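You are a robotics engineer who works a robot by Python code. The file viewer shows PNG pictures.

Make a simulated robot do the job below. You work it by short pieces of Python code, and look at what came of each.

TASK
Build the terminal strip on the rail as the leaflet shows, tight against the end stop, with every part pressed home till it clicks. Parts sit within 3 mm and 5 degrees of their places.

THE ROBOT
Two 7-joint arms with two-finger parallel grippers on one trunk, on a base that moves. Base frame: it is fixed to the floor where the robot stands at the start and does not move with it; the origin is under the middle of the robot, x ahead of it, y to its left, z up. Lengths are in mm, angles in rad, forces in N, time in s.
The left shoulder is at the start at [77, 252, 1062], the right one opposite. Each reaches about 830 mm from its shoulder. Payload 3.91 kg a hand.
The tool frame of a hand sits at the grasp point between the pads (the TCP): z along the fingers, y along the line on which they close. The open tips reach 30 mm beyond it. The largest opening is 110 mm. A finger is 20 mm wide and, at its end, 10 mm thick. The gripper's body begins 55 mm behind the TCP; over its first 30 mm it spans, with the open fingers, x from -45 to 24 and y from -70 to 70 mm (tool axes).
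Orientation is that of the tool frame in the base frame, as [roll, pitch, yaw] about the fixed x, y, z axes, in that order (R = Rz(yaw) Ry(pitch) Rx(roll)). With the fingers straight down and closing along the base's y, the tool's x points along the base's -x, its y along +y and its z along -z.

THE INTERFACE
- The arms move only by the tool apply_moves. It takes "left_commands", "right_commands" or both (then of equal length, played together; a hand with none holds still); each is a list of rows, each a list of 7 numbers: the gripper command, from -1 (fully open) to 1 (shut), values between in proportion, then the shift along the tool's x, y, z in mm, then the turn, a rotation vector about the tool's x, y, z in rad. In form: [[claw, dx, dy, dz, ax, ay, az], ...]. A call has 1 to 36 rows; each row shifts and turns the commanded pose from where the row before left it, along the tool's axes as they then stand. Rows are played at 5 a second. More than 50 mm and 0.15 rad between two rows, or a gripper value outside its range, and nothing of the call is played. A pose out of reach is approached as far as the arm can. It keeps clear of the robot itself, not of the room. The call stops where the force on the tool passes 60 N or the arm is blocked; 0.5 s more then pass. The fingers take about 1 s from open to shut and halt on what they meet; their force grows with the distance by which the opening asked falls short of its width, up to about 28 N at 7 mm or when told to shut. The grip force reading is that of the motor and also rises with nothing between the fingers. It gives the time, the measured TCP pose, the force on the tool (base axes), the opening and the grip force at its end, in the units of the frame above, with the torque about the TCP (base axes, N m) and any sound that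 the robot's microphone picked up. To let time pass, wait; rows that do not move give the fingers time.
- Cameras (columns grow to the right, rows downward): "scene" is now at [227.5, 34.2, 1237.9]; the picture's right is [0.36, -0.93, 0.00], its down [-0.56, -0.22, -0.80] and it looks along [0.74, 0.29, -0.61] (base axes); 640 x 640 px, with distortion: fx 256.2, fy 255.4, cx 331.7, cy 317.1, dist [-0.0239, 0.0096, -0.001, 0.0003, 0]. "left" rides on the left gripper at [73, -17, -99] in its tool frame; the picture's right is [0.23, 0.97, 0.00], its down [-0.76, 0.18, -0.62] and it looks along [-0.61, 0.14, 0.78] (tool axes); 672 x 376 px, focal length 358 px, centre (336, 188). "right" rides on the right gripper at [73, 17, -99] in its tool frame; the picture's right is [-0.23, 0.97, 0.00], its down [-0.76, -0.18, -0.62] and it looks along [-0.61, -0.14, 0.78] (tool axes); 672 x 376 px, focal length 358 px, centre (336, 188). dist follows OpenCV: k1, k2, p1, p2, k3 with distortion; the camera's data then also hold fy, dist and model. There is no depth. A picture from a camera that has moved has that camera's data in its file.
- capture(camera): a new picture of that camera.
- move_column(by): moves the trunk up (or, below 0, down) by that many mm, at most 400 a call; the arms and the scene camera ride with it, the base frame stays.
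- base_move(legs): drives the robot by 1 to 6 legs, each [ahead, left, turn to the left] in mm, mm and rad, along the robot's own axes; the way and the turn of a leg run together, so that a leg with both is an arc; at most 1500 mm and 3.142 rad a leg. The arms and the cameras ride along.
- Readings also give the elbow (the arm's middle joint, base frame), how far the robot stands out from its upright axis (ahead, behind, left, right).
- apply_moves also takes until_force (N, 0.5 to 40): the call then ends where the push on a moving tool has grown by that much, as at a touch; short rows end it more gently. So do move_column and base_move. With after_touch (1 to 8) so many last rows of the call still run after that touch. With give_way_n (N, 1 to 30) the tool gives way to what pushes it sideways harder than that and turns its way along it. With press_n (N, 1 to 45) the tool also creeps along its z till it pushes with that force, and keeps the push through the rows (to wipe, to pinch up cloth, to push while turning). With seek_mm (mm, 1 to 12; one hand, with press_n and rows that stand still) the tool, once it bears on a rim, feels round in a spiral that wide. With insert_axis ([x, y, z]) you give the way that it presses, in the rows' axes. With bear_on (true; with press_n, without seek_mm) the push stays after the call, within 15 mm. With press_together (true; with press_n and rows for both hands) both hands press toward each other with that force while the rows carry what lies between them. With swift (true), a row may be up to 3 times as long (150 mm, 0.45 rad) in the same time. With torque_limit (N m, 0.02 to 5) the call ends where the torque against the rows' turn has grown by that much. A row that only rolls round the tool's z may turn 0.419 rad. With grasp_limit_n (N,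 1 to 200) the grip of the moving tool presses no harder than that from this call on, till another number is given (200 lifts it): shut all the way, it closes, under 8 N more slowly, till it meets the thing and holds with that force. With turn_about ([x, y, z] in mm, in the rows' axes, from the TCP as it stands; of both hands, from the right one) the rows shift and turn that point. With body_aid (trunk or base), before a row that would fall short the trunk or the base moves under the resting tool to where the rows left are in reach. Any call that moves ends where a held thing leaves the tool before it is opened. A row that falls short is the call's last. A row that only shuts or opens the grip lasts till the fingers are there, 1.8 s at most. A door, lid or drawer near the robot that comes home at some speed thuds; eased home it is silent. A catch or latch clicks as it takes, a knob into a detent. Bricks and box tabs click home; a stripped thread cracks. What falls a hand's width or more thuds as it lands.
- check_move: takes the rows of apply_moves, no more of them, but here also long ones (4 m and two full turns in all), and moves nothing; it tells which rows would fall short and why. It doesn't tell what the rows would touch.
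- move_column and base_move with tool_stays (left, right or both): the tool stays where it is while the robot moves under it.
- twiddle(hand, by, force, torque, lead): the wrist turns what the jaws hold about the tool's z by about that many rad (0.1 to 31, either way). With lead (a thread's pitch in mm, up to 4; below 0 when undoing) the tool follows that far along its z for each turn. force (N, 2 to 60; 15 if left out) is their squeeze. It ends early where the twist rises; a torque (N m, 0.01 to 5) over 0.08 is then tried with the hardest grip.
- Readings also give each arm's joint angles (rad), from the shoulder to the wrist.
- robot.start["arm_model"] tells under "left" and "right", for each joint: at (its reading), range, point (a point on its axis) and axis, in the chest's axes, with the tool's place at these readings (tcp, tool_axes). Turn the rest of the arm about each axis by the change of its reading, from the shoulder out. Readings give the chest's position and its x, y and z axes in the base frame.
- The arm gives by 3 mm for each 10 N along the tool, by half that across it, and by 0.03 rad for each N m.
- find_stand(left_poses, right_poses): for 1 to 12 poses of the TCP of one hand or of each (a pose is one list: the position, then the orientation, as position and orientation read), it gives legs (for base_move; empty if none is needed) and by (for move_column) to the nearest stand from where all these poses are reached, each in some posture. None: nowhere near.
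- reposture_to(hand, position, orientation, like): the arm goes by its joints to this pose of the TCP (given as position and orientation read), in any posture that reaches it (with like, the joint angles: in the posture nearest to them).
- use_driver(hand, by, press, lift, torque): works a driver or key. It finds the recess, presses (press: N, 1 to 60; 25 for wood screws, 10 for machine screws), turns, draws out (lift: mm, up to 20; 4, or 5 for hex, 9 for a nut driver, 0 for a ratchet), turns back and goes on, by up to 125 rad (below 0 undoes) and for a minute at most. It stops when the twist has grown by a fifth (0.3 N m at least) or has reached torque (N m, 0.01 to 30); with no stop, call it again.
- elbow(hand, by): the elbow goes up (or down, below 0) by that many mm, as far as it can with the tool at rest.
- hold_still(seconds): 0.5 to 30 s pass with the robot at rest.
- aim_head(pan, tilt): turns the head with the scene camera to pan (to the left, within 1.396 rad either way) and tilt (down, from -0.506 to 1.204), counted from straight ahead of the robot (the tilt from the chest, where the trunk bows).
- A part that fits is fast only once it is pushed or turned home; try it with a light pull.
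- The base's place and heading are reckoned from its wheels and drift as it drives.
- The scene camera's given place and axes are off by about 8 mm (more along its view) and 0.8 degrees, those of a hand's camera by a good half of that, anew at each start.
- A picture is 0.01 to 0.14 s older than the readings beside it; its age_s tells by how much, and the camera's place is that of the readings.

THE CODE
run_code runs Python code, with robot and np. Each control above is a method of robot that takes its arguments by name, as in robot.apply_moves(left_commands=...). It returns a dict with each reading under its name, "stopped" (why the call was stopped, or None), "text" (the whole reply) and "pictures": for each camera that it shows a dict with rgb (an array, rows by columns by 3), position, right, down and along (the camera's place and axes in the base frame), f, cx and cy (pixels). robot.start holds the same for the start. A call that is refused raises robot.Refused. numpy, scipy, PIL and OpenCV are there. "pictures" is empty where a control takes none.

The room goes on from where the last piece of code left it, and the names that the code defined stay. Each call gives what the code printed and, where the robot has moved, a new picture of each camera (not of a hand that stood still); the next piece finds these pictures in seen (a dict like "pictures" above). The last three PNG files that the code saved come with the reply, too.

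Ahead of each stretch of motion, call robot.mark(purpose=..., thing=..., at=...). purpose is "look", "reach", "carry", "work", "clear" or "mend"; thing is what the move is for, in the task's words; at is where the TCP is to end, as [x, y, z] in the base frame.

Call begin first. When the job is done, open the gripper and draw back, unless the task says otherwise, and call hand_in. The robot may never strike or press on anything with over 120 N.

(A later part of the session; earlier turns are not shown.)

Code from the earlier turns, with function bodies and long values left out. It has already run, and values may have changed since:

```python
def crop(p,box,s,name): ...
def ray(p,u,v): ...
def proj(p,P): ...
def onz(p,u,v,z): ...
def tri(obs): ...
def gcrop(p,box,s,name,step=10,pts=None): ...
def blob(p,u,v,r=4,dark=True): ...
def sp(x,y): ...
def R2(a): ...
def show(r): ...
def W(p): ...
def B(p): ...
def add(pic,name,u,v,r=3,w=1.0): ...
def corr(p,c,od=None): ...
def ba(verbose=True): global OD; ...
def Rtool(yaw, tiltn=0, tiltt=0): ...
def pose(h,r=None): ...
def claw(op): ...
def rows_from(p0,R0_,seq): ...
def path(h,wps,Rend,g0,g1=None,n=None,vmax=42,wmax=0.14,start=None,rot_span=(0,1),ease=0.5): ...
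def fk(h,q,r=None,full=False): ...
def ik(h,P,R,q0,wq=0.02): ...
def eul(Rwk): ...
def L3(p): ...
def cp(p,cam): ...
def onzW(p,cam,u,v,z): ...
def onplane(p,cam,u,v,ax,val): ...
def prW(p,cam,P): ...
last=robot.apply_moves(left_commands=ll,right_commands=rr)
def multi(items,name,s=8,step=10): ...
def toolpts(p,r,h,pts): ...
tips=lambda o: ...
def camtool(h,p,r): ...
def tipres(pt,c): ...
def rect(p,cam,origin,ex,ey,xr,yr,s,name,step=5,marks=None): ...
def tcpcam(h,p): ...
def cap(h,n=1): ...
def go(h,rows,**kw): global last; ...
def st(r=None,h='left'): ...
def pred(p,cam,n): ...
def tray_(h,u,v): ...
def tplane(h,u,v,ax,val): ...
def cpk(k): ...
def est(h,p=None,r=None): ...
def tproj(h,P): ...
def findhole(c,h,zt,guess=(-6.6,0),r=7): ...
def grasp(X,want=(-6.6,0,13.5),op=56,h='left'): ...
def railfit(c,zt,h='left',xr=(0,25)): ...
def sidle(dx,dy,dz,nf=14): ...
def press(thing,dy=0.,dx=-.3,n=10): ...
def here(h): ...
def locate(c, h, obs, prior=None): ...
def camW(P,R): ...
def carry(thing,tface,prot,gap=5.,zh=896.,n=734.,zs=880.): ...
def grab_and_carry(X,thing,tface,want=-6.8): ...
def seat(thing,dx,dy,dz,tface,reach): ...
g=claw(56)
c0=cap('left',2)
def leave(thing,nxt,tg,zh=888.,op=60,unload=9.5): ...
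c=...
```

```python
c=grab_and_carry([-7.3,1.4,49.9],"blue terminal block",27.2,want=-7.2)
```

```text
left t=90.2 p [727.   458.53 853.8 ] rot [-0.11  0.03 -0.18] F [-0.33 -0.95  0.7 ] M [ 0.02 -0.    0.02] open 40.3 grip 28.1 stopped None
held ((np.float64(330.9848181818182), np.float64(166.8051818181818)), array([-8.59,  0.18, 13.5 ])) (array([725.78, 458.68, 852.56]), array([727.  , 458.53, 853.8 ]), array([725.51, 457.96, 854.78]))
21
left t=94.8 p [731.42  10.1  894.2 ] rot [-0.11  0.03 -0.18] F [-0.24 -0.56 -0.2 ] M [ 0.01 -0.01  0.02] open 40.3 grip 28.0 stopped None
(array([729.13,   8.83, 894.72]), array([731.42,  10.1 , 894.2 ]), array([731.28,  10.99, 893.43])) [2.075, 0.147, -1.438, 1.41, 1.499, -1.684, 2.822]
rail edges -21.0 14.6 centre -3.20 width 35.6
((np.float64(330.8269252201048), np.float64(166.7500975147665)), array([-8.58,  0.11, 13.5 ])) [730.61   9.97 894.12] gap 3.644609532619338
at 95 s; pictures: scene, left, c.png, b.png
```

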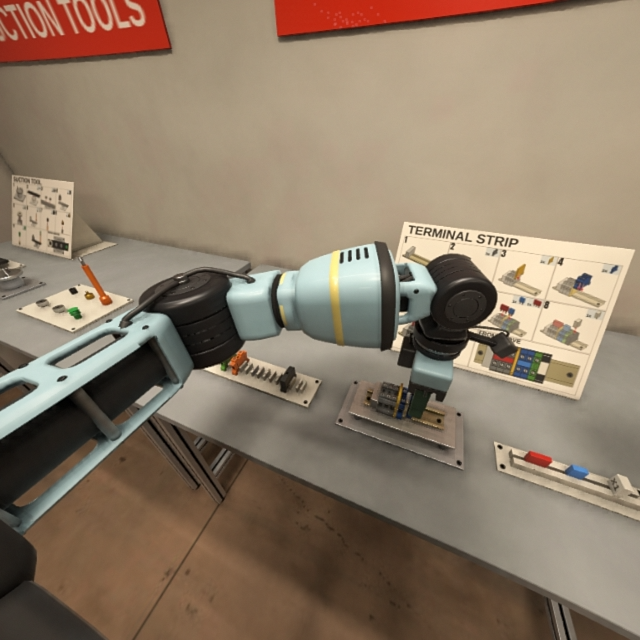

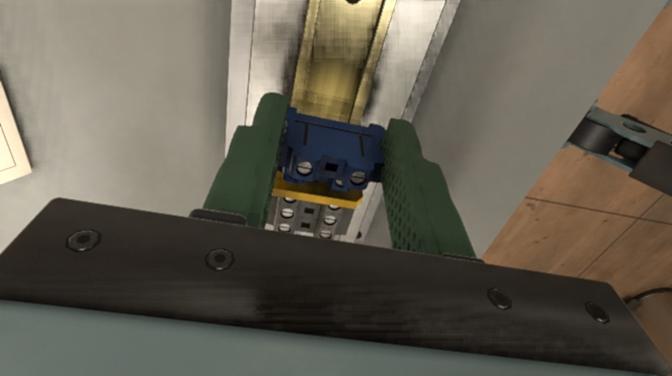

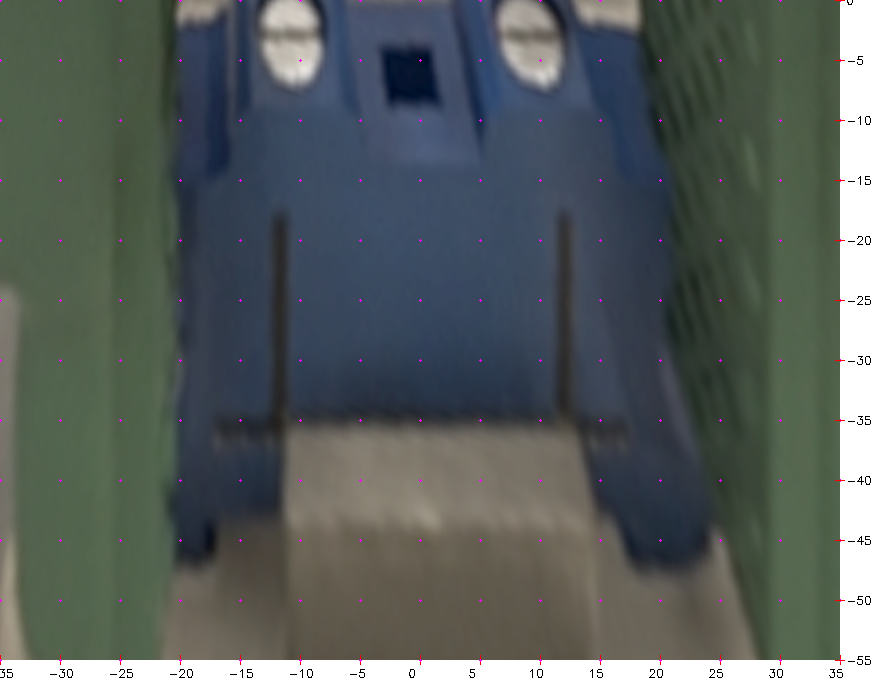

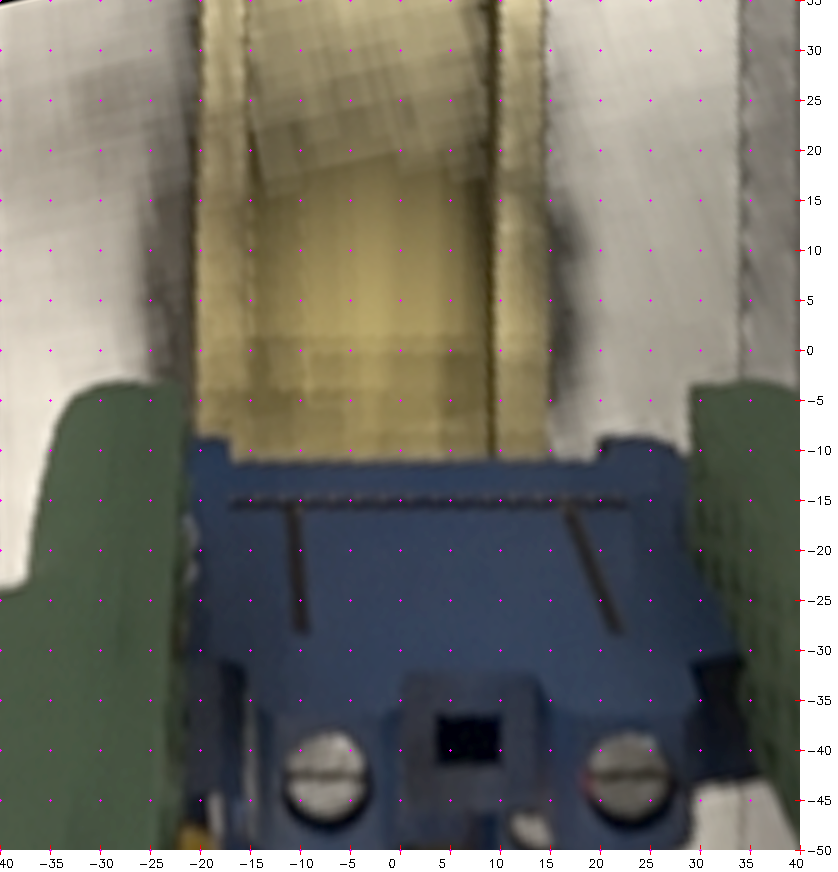

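```python
def sidle(dx,dy,dz,nf=15):
    rows=[[1,dx*.35,dy*.6,dz*.55,0,0,0],[1,dx*.45,dy*.4,dz*.45,0,0,0],[1,dx*.2,0,0,0,0,0]]
    go('left',[[float(x) for x in r] for r in rows])
    go('left',[[1,-.4,0,0,0,0,0]]*nf,until_force=1.8)
    c=cap('left',2);print(est('left')[:3]);zt=here('left')[0][2]-836.8
    rect(c,'leftT',[0,0,zt],[0,1,0],[1,0,0],(-40,40),(-50,30),10,'b.png');return c
def seat(thing,dx,dy,dz,tface,reach,y0=0.1):
    c=sidle(dx,dy,dz);p=here('left')[0];yc=railfit(c,p[2]-836.8)+.2-y0
    ok=last['stopped'] and abs(yc)<.9 and abs(p[1]+reach-tface)<1.6 and 'heard' not in last['text']
    print('touch face at',p[1]+reach,'yc',yc,'ok',bool(ok))
    if ok: c=press(thing,yc,0.05)
    return c
c=seat("blue terminal block",-1.4,-3.1,7.0,27.2,13.5,y0=.2)
rect(c,'leftT',[0,0,9.5],[0,1,0],[1,0,0],(-30,30),(-45,5),14,'c.png');
```

```text
left t=95.7 p [734.65  11.6  888.5 ] rot [-0.11  0.03 -0.18] F [-0.04 -1.02 -0.5 ] M [ 0.02 -0.   -0.02] open 40.3 grip 27.7 stopped None
left t=98.4 p [735.05  14.17 889.  ] rot [-0.11  0.21 -0.18] F [ 0.9  -0.11 -1.2 ] M [ 0.02 -0.01  0.02] open 40.3 grip 27.6 stopped stopped in row 11 (left hand): the force on the tool changed by as much as was asked; the commanded pose now lies on the row's line, as far along as the tool got
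    ["stopped in row 11 (left hand): the force on the tool changed by as much as was asked; the commanded pose now lies on the row's line, as far along as the tool got"]
(array([734.92,  13.25, 887.9 ]), array([735.05,  14.17, 889.  ]), array([734.15,  14.63, 888.  ]))
rail edges -17.1 18.4 centre 0.65 width 35.5
touch face at 27.51753712675248 yc 0.6500000000004356 ok True
left t=100.7 p [733.65  13.48 878.  ] rot [-0.11  0.15 -0.18] F [-0.87  1.54 14.4 ] M [0.06 0.11 0.02] open 40.3 grip 28.2 stopped None
    ['heard: snap']
(array([734.26,  12.7 , 878.25]), array([733.65,  13.48, 878.  ]), array([734.21,  12.61, 877.53]))
at 101 s; pictures: scene, left, b.png, a.png, c.png
```

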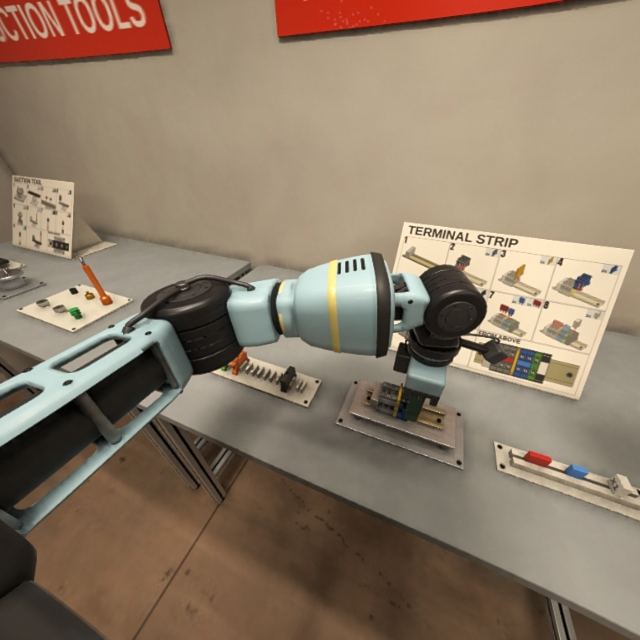

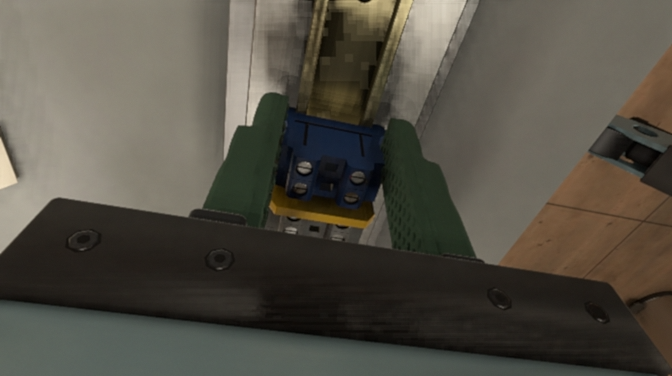

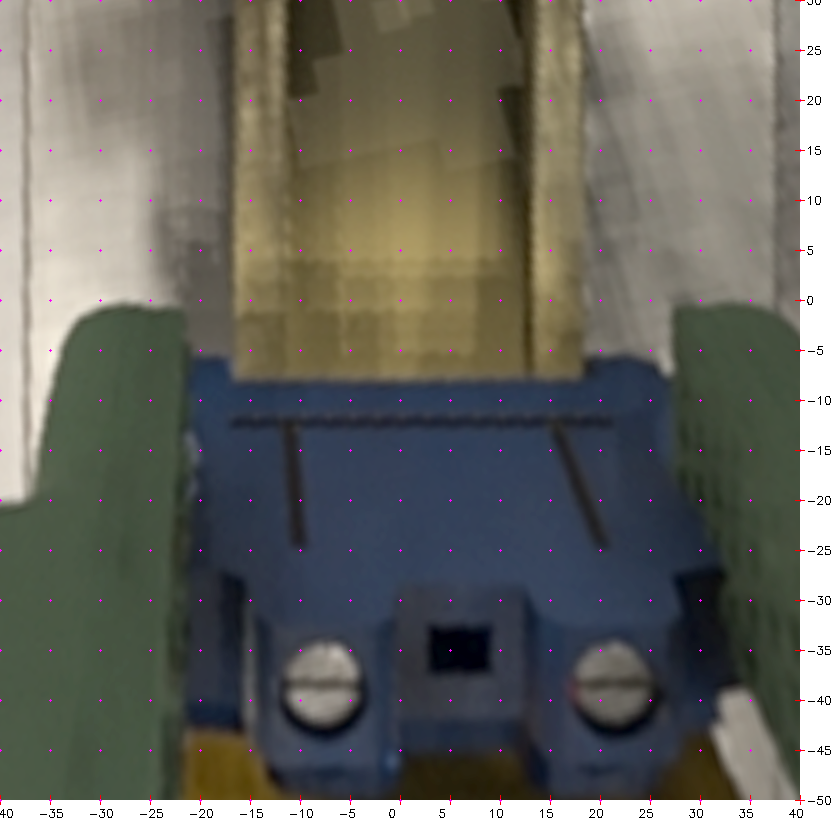

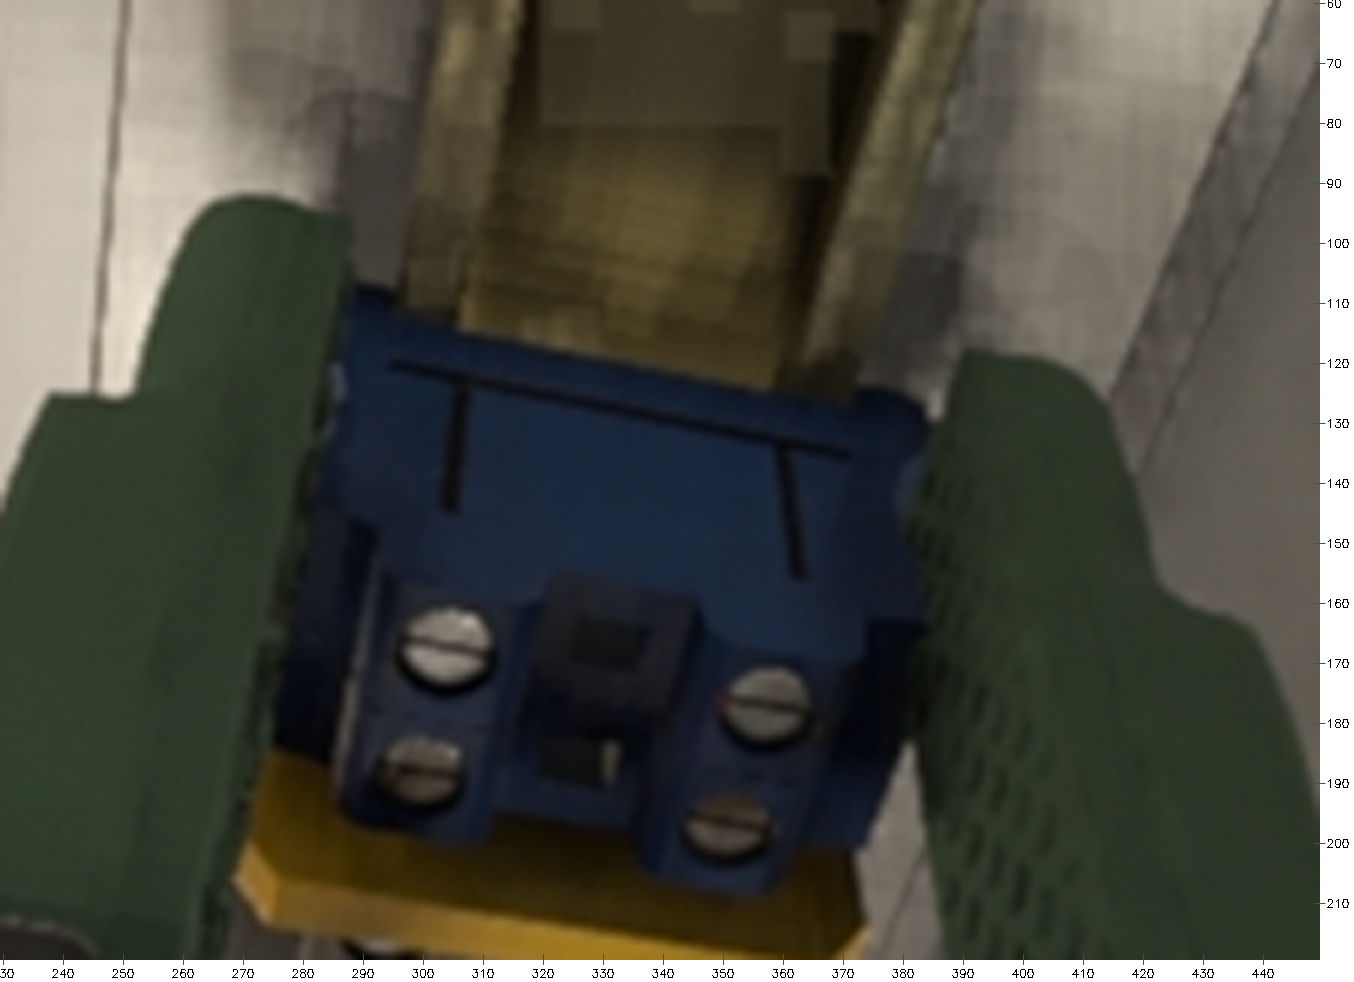

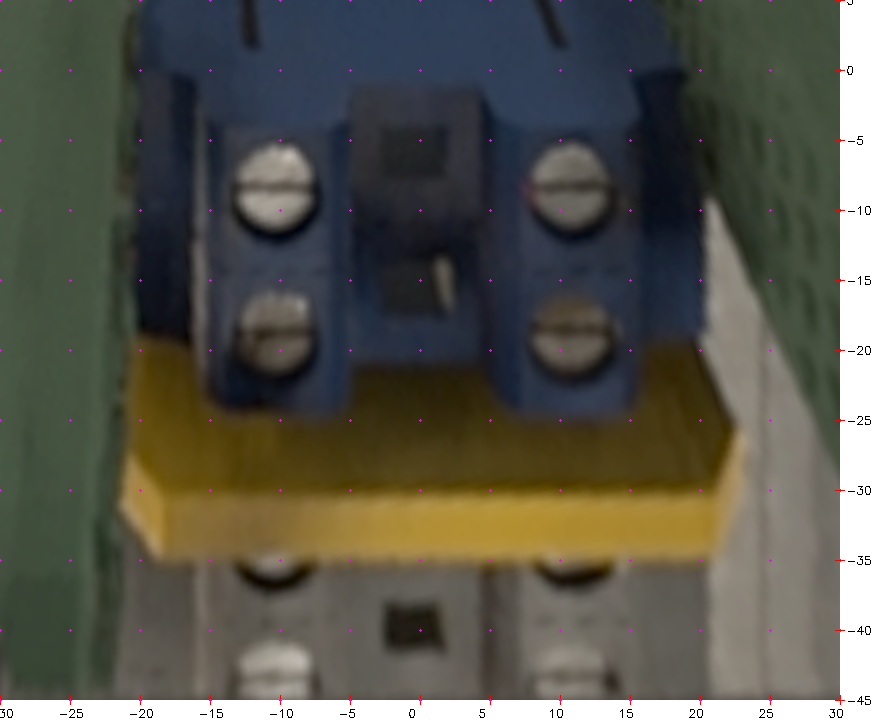

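```python
if leave("blue terminal block","green terminal block",np.array([724.3,406.6-7.6,854.]),unload=7.3):
    c=cap('left',2);cur=here('left');zt=cur[0][2]-840.3;print(zt)
    for gx in (-6,24): print(findhole(c,'left',zt,(gx,0.3),6))
    rect(c,'leftT',[0,0,zt],[0,1,0],[1,0,0],(-35,35),(-45,40),8,'b.png');
```

```text
left t=101.4 p [734.33  13.73 877.7 ] rot [ 0.    0.15 -0.18] F [-0.41 -0.42 -0.4 ] M [ 0.   -0.03  0.03] open 60.6 grip 0.0 stopped None
14
left t=104.7 p [725.65 400.59 891.5 ] rot [-0.11  0.15 -0.18] F [-0.2   0.46 -0.3 ] M [-0.01  0.02  0.01] open 60.6 grip 0.1 stopped None
(array([725.92, 399.41, 889.91]), array([725.65, 400.59, 891.5 ]), array([725.59, 399.72, 890.48])) [1.97, 1.072, -1.319, 1.693, 1.511, -1.691, 2.175]
50.33140919494724
((np.float64(332.0225265017668), np.float64(118.65547703180212)), array([-6.85,  0.13, 50.33]))
((np.float64(347.9022048780488), np.float64(55.671765853658535)), array([23.36,  0.17, 50.33]))
at 105 s; pictures: scene, left, b.png
```

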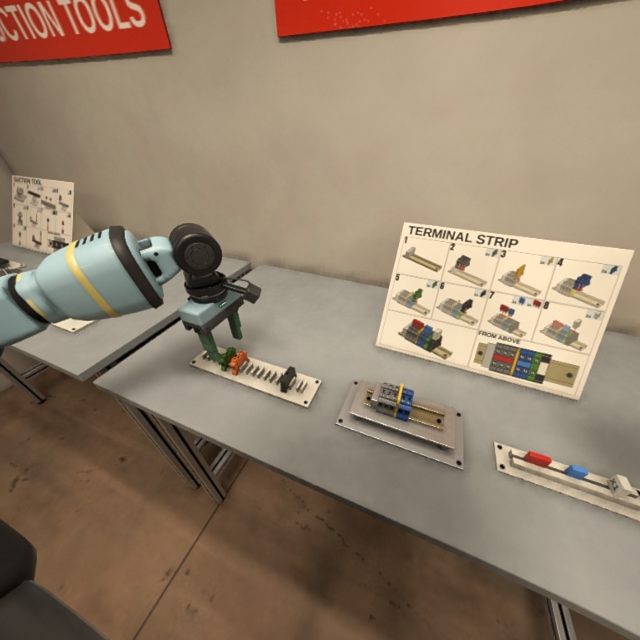

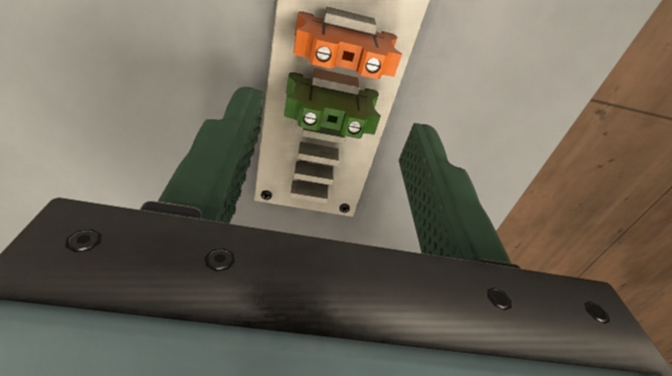

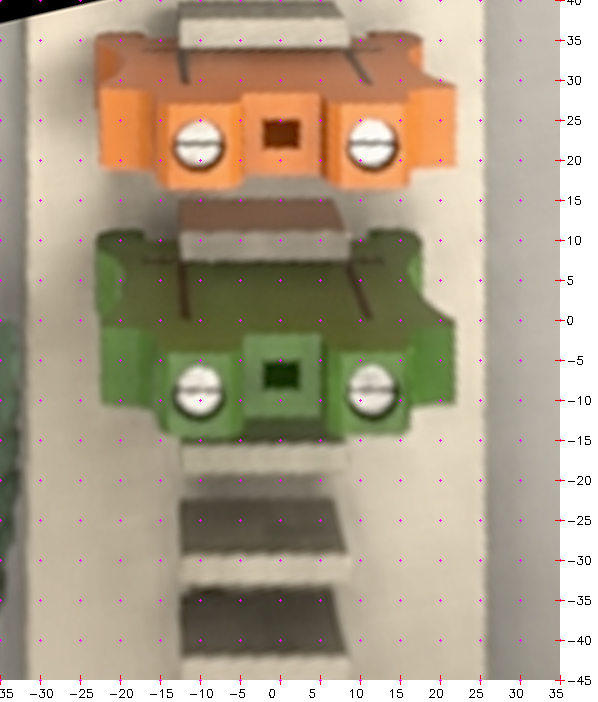

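```python
c=grab_and_carry([-6.45,.05,49.5],"green terminal block",17.0,want=-6.7)
```

```text
left t=106.1 p [725.47 399.4  854.  ] rot [ 0.    0.15 -0.18] F [-0.25  0.26  0.4 ] M [-0.01  0.02  0.01] open 40.7 grip 28.1 stopped None
held ((np.float64(331.71715371392384), np.float64(162.4859495159685)), array([-6.51,  0.  , 13.5 ])) (array([724.92, 399.49, 853.65]), array([725.47, 399.4 , 854.  ]), array([725.31, 401.52, 852.67]))
19
left t=110.4 p [733.95  -0.05 894.8 ] rot [-0.11  0.15 -0.18] F [-0.43 -0.51 -0.4 ] M [ 0.01 -0.02 -0.01] open 40.5 grip 28.0 stopped None
(array([733.1 ,   1.38, 893.5 ]), array([733.95,  -0.05, 894.8 ]), array([734.34,   2.08, 894.77])) [2.073, 0.117, -1.41, 1.379, 1.482, -1.709, 2.817]
rail edges -18.2 17.3 centre -0.45 width 35.5
((np.float64(331.74840166429874), np.float64(162.46318753805562)), array([-6.5 ,  0.01, 13.5 ])) [733.8    1.13 894.36] gap 4.368462217640712
at 110 s; pictures: scene, left, c.png, b.png
```

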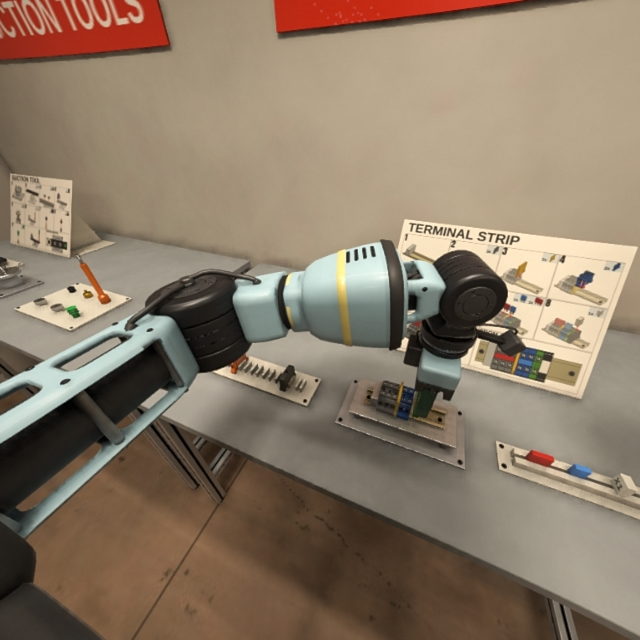

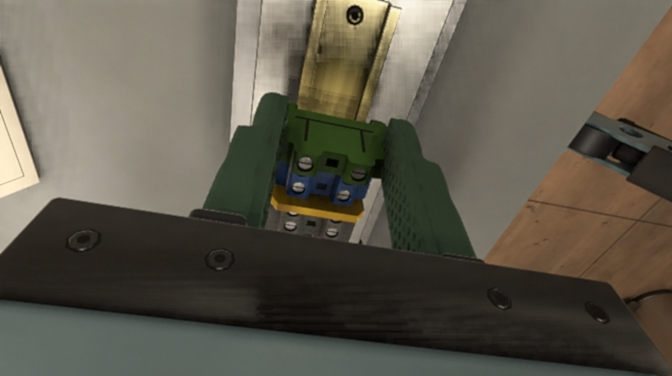

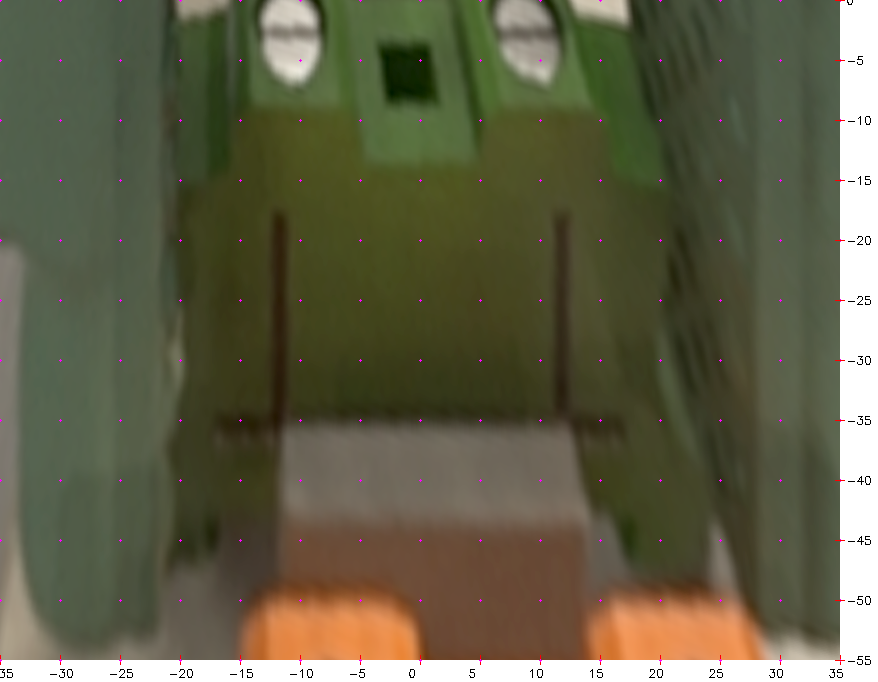

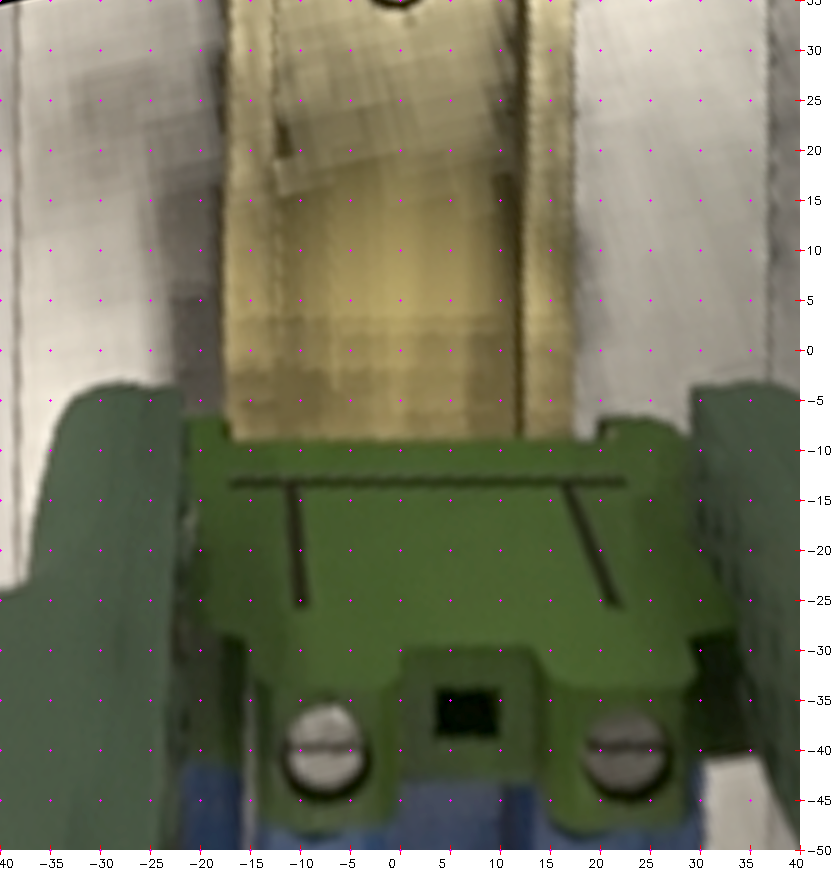

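```python
c=seat("green terminal block",-2.5,-.2,7.3,17.0,11.5,y0=.05)
rect(c,'leftT',[0,0,9.5],[0,1,0],[1,0,0],(-30,30),(-45,5),14,'c.png');
```

```text
left t=111.1 p [733.48   4.47 886.3 ] rot [-0.11  0.15 -0.18] F [ 0.38  0.32 -0.4 ] M [0.   0.05 0.02] open 40.5 grip 28.2 stopped None
left t=113.3 p [734.04   5.99 888.  ] rot [-0.11  0.15 -0.18] F [-0.24 -0.56  0.7 ] M [0.   0.01 0.01] open 40.5 grip 27.9 stopped stopped in row 8 (left hand): the force on the tool changed by as much as was asked; the commanded pose now lies on the row's line, as far along as the tool got
    ["stopped in row 8 (left hand): the force on the tool changed by as much as was asked; the commanded pose now lies on the row's line, as far along as the tool got"]
(array([733.74,   5.22, 888.51]), array([734.04,   5.99, 888.  ]), array([734.37,   6.58, 888.18]))
rail edges -18.4 17.3 centre -0.55 width 35.7
touch face at 17.428320850013346 yc -0.39999999999958147 ok True
left t=115.8 p [734.44   5.07 878.5 ] rot [ 0.06 -0.03 -0.18] F [-1.88  1.16 19.5 ] M [0.13 0.14 0.02] open 40.5 grip 27.6 stopped None
    ['heard: snap']
(array([733.21,   5.06, 877.32]), array([734.44,   5.07, 878.5 ]), array([734.27,   4.66, 879.25]))
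at 116 s; pictures: scene, left, b.png, a.png, c.png
```

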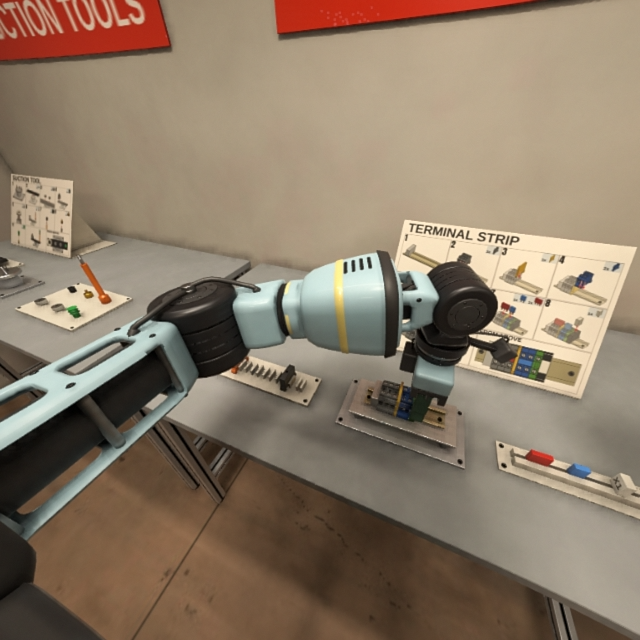

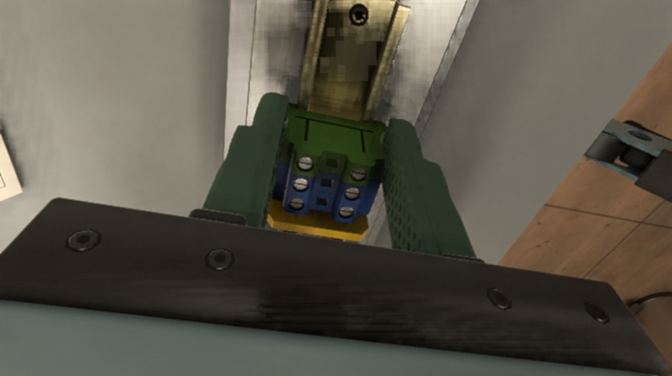

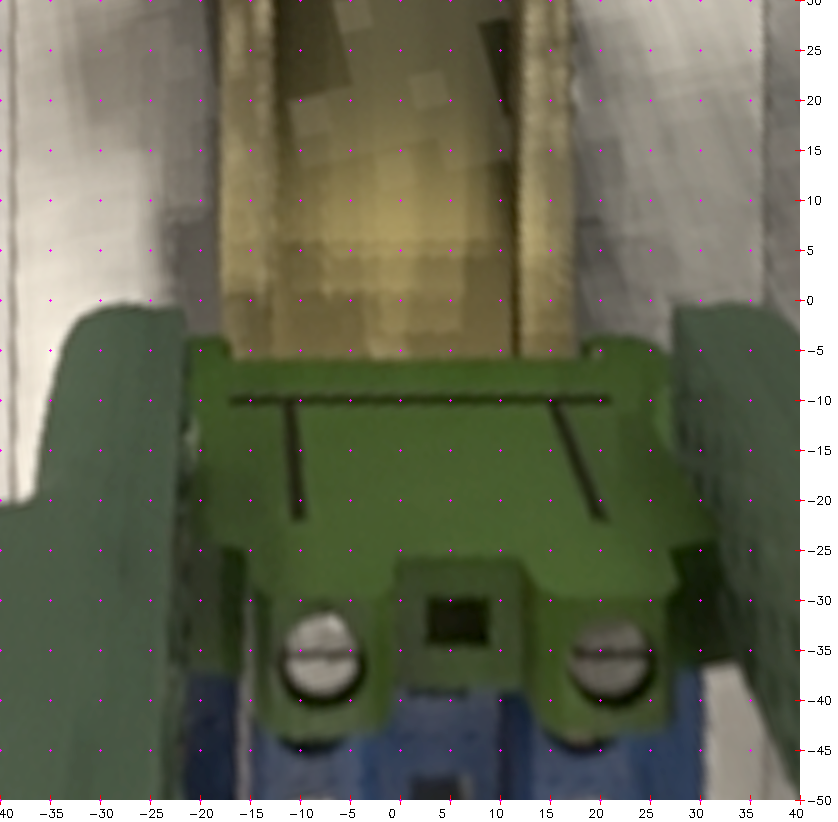

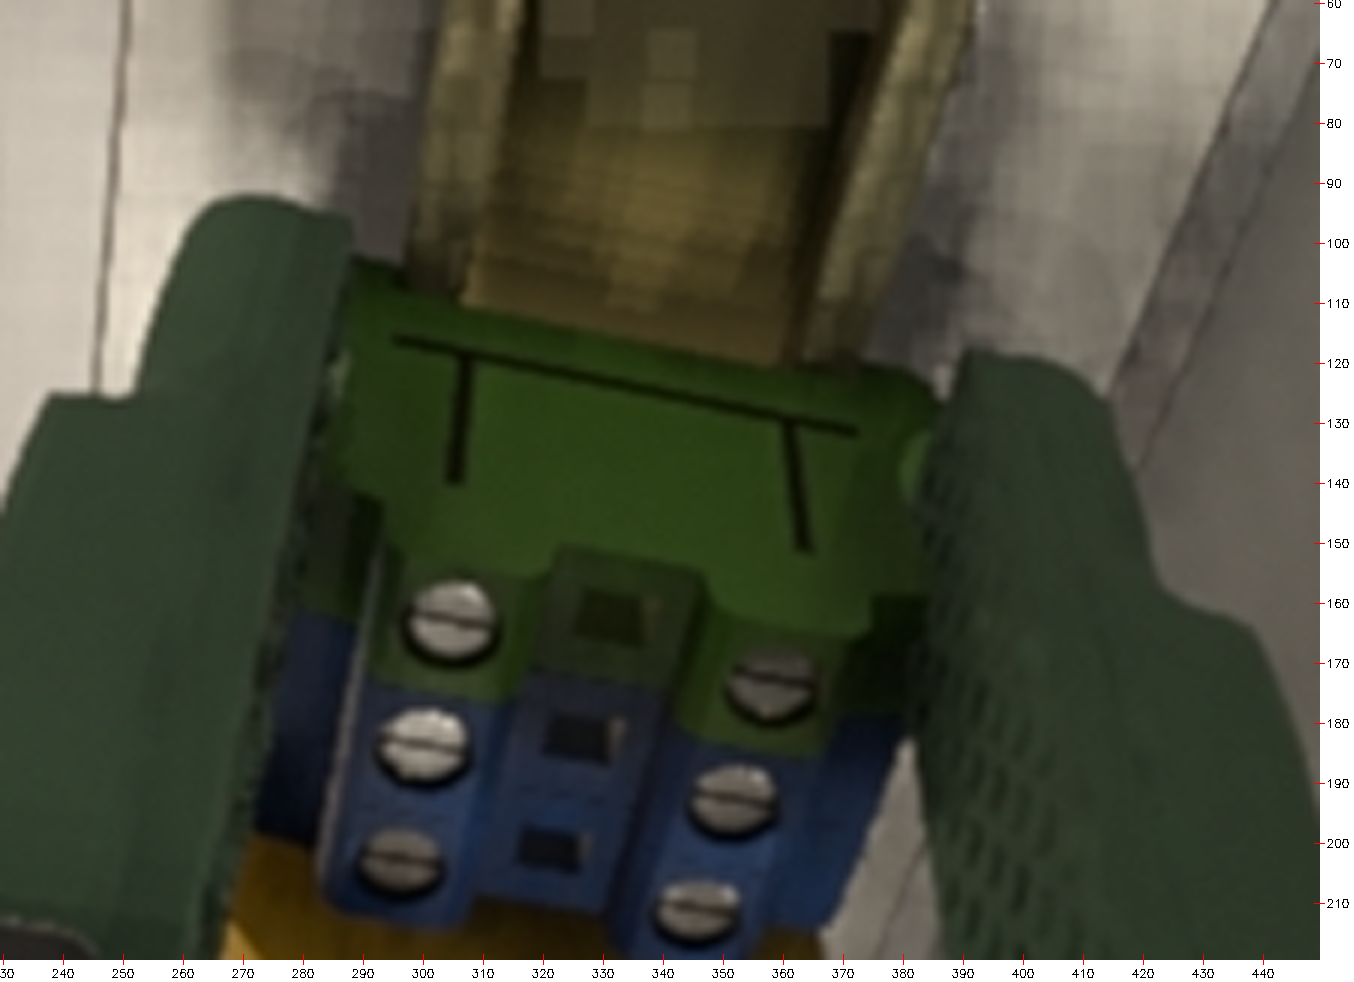

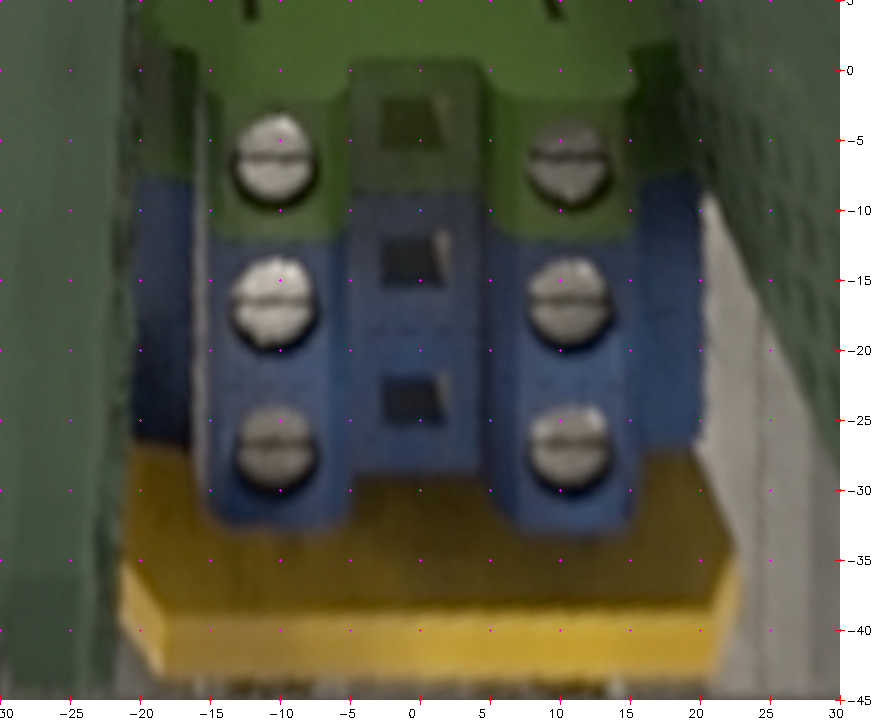

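```python
if leave("green terminal block","black end clamp",np.array([723.8,256.4-6.6,854.]),unload=9.7):
    c=cap('left',2);cur=here('left');zt=cur[0][2]-840.7;print(zt)
    print(findhole(c,'left',zt,(-6,0.3),7))
    rect(c,'leftT',[0,0,zt],[0,1,0],[1,0,0],(-35,35),(-45,45),8,'b.png');
    rect(c,'leftT',[0,0,0],[0,1,0],[0,0,-1],(-35,35),(-95,-35),12,'c.png');
```

```text
left t=116.6 p [735.16   5.93 878.7 ] rot [ 0.06  0.03 -0.18] F [0.31 0.03 0.6 ] M [ 0.02 -0.01 -0.02] open 60.4 grip 0.1 stopped None
10
left t=118.9 p [725.77 250.64 888.4 ] rot [ 0.06  0.03 -0.18] F [-0.31 -0.03 -0.4 ] M [ 0.02 -0.   -0.04] open 60.4 grip 0.1 stopped None
(array([726.47, 249.36, 887.13]), array([725.77, 250.64, 888.4 ]), array([724.94, 251.48, 887.41])) [1.993, 0.784, -1.326, 1.778, 1.503, -1.731, 2.543]
46.94625850649152
((np.float64(332.82456226880396), np.float64(120.60221948212084)), array([-6.  ,  0.32, 46.95]))
at 119 s; pictures: scene, left, b.png, c.png
```

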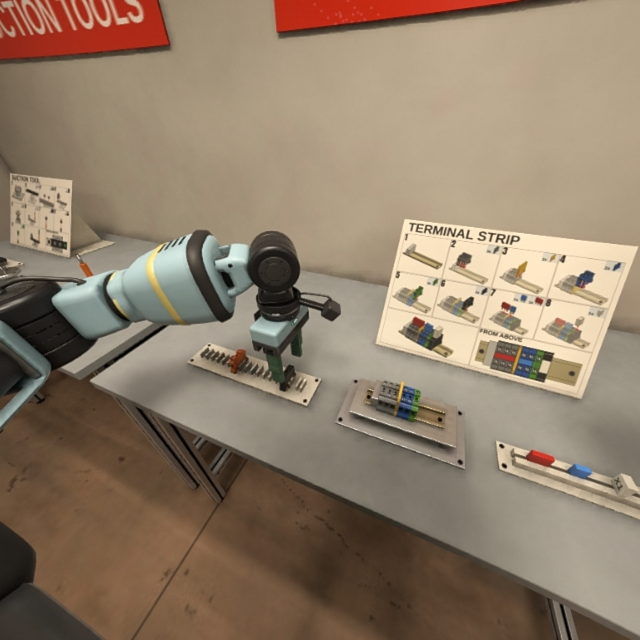

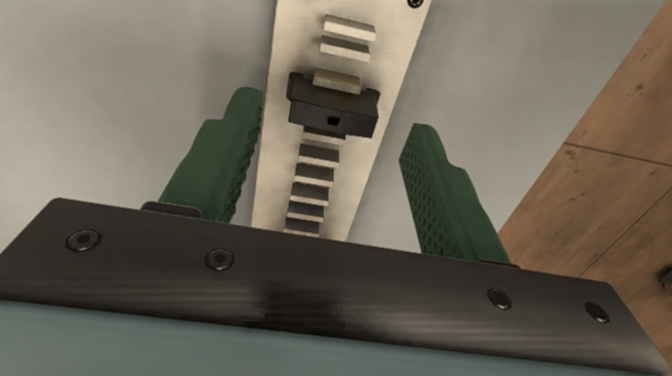

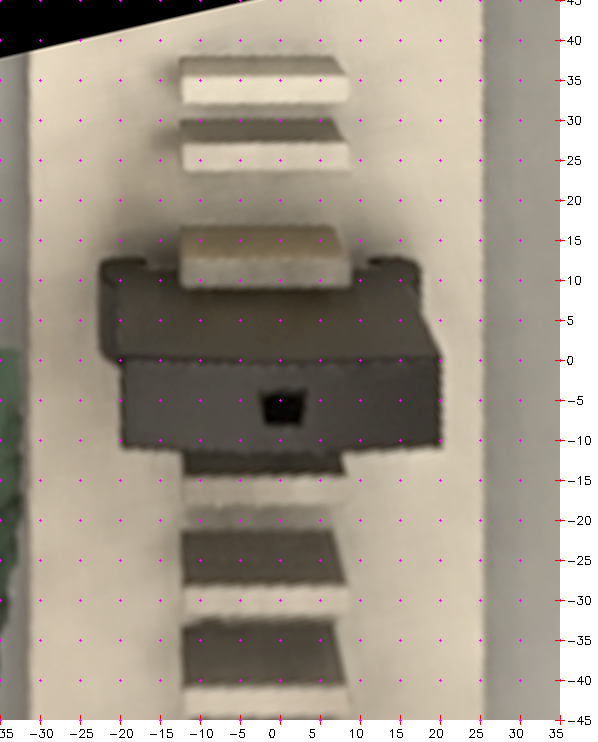

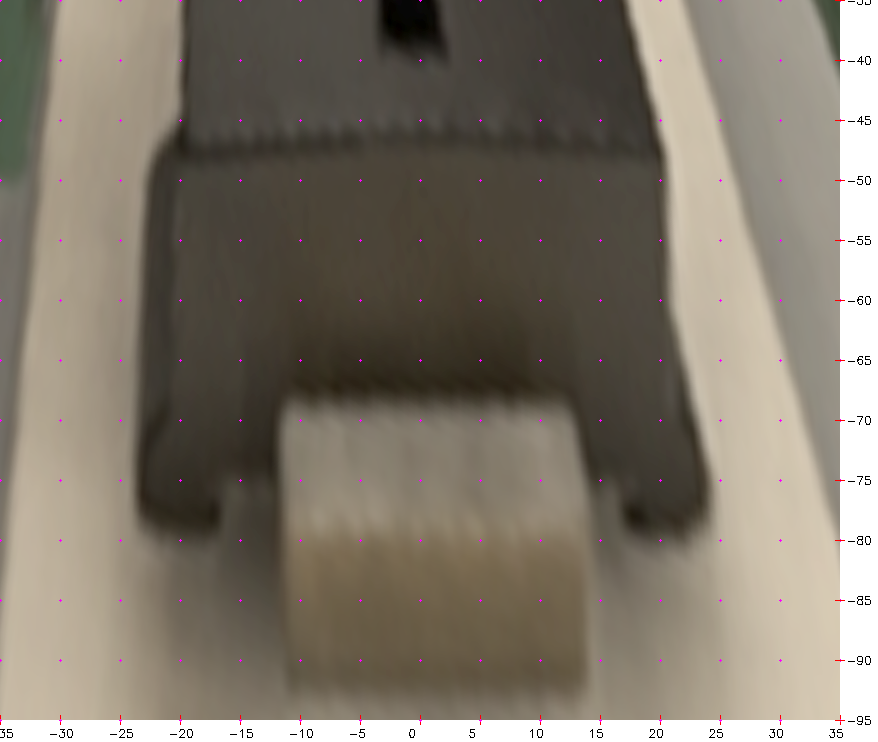

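```python
grasp([-5.8,.3,46.7],want=(-6.1,0,14.0),op=54)
c=cap('left',2);H=findhole(c,'left',14.,(-6,0),8);print('held',H,est('left')[:3])
rect(c,'leftT',[H[1][0]+5.7,0,0],[0,1,0],[0,0,-1],(-35,35),(-55,0),12,'c.png')
if -8.2<H[1][0]<-4.8 and abs(H[1][1])<1 and 37<last['left_opening']<42:
    carry("black end clamp",6.8,-H[1][0]+5.7-10,gap=4.5,n=733.8)
    c=cap('left',2);zt=here('left')[0][2]-836.8;yc=railfit(c,zt,xr=(0,14));H=findhole(c,'left',14,(H[1][0],0),8);p=here('left')[0]
    print(H,p,'gap',6.8-(p[1]+5.7-H[1][0]))
    rect(c,'leftT',[0,0,zt],[0,1,0],[1,0,0],(-40,40),(-50,35),10,'b.png')
    rect(c,'leftT',[H[1][0]+5.7,0,0],[0,1,0],[0,0,-1],(-35,35),(-55,0),12,'a.png')
```

```text
left t=120.8 p [724.   249.21 855.1 ] rot [ 0.06  0.03 -0.18] F [-0.03  0.31 -0.3 ] M [ 0.02 -0.01 -0.02] open 40.5 grip 27.9 stopped None
held ((np.float64(330.7929773907374), np.float64(163.14707662933384)), array([-7.24, -0.21, 14.  ])) (array([723.96, 248.86, 854.37]), array([724.  , 249.21, 855.1 ]), array([723.68, 250.16, 854.71]))
13
left t=123.9 p [733.12  -9.21 898.7 ] rot [ 0.06  0.03 -0.18] F [ 0.53  0.08 -1.3 ] M [ 0.03  0.02 -0.01] open 40.5 grip 27.5 stopped None
(array([733.2 , -10.4 , 897.44]), array([733.12,  -9.21, 898.7 ]), array([731.71, -10.26, 898.53])) [2.115, 0.091, -1.45, 1.356, 1.525, -1.681, 2.826]
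rail edges -19.6 16.3 centre -1.65 width 35.9
((np.float64(330.4113065840615), np.float64(163.2953768374295)), array([-7.34, -0.34, 14.  ])) [732.68  -9.96 898.22] gap 3.718580030390802
at 124 s; pictures: scene, left, c.png, b.png, a.png
```

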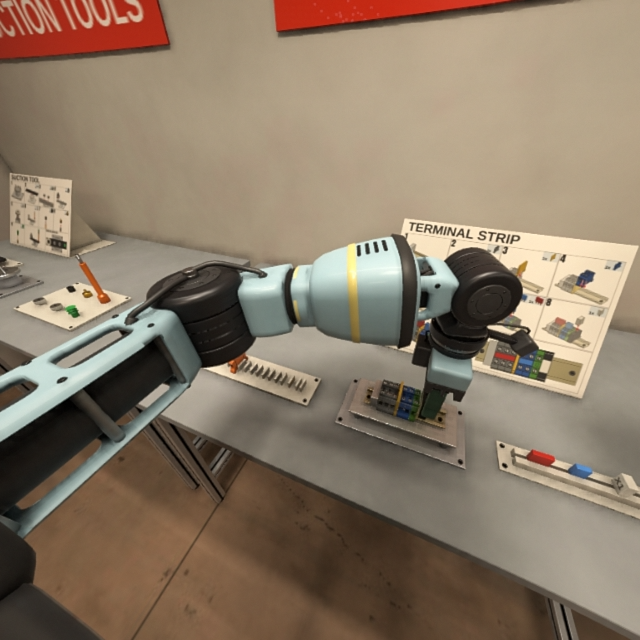

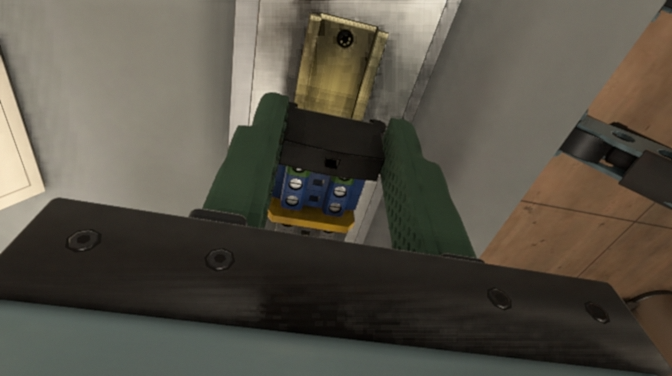

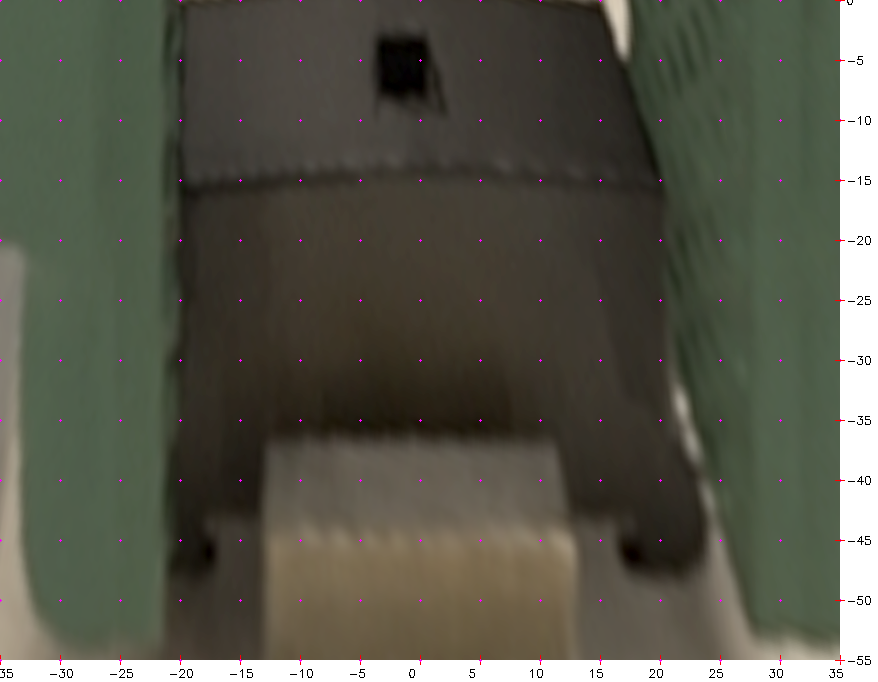

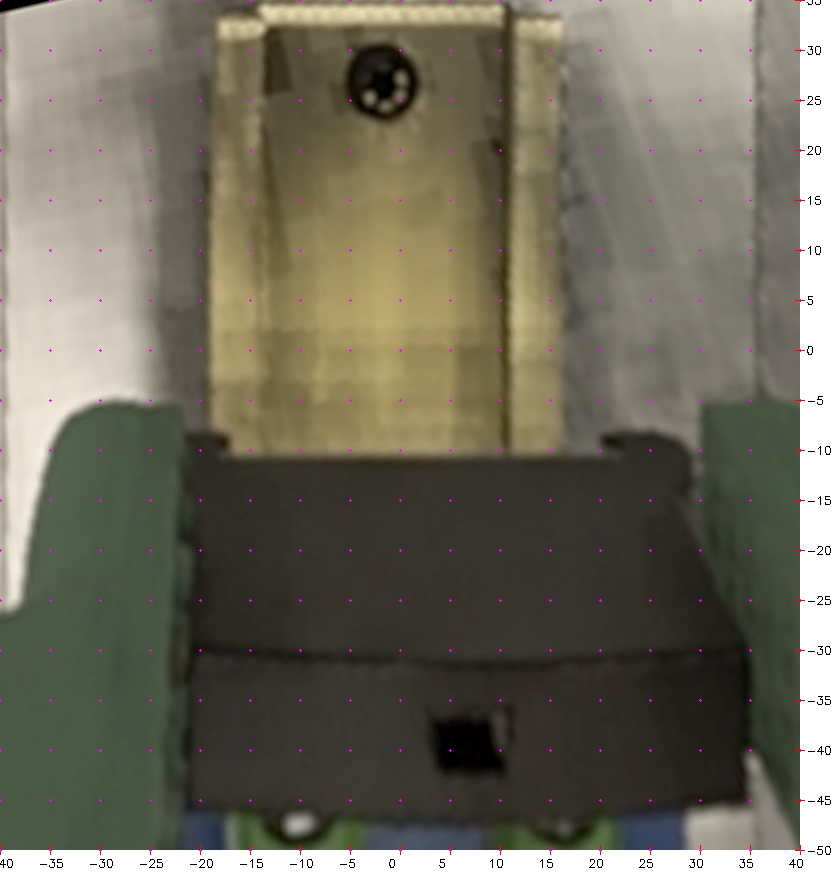

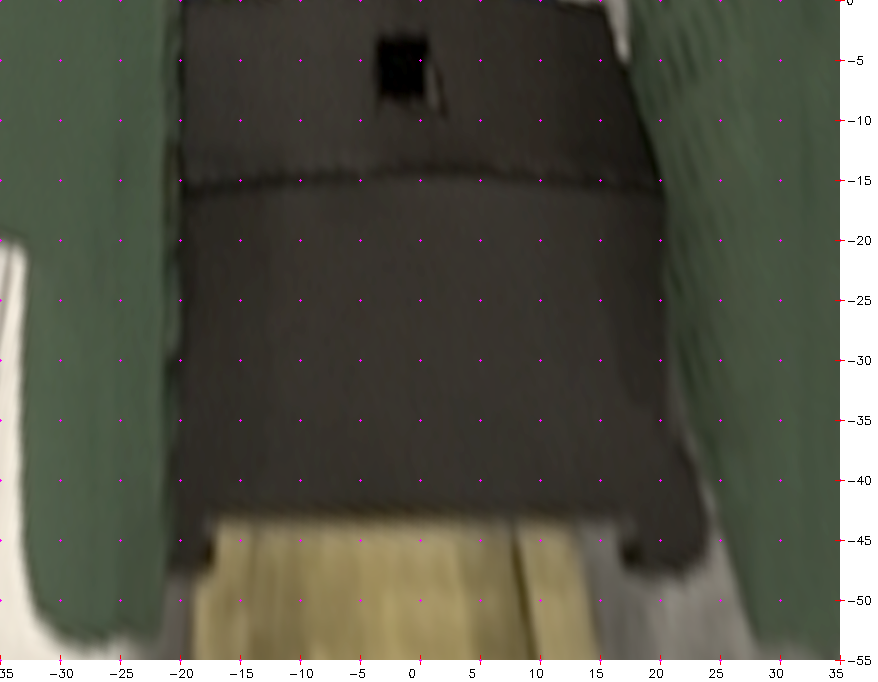

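```python
_rf=railfit
def railfit(c,zt,h='left',xr=(0,15)): return _rf(c,zt,h,xr)
c=seat("black end clamp",-1.8,-1.2,10.4,6.8,13.0,y0=-.1)
rect(c,'leftT',[0,0,14],[0,1,0],[1,0,0],(-30,30),(-45,5),14,'c.png');
```

```text
left t=124.6 p [734.28  -8.66 887.7 ] rot [ 0.17  0.03 -0.18] F [-0.09 -0.39 -0.1 ] M [0.   0.01 0.02] open 40.5 grip 28.5 stopped None
left t=126.5 p [733.56  -6.95 888.1 ] rot [ 0.06  0.03 -0.18] F [-0.37 -1.56 -0.4 ] M [-0.01  0.08  0.04] open 40.5 grip 28.4 stopped stopped in row 7 (left hand): the force on the tool changed by as much as was asked; the commanded pose now lies on the row's line, as far along as the tool got
    ["stopped in row 7 (left hand): the force on the tool changed by as much as was asked; the commanded pose now lies on the row's line, as far along as the tool got"]
(array([733.44,  -7.65, 888.23]), array([733.56,  -6.95, 888.1 ]), array([733.23,  -7.34, 888.52]))
rail edges -18.4 17.5 centre -0.45 width 35.9
touch face at 5.689181001598857 yc -0.14999999999958005 ok True
left t=128.9 p [733.57  -6.44 881.3 ] rot [ 0.17 -0.03 -0.18] F [ 0.59  1.2  21.6 ] M [0.2  0.17 0.  ] open 40.5 grip 27.5 stopped None
    ['heard: snap']
(array([733.3 ,  -7.16, 879.74]), array([733.57,  -6.44, 881.3 ]), array([734.22,  -7.57, 880.38]))
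at 129 s; pictures: scene, left, b.png, a.png, c.png
```

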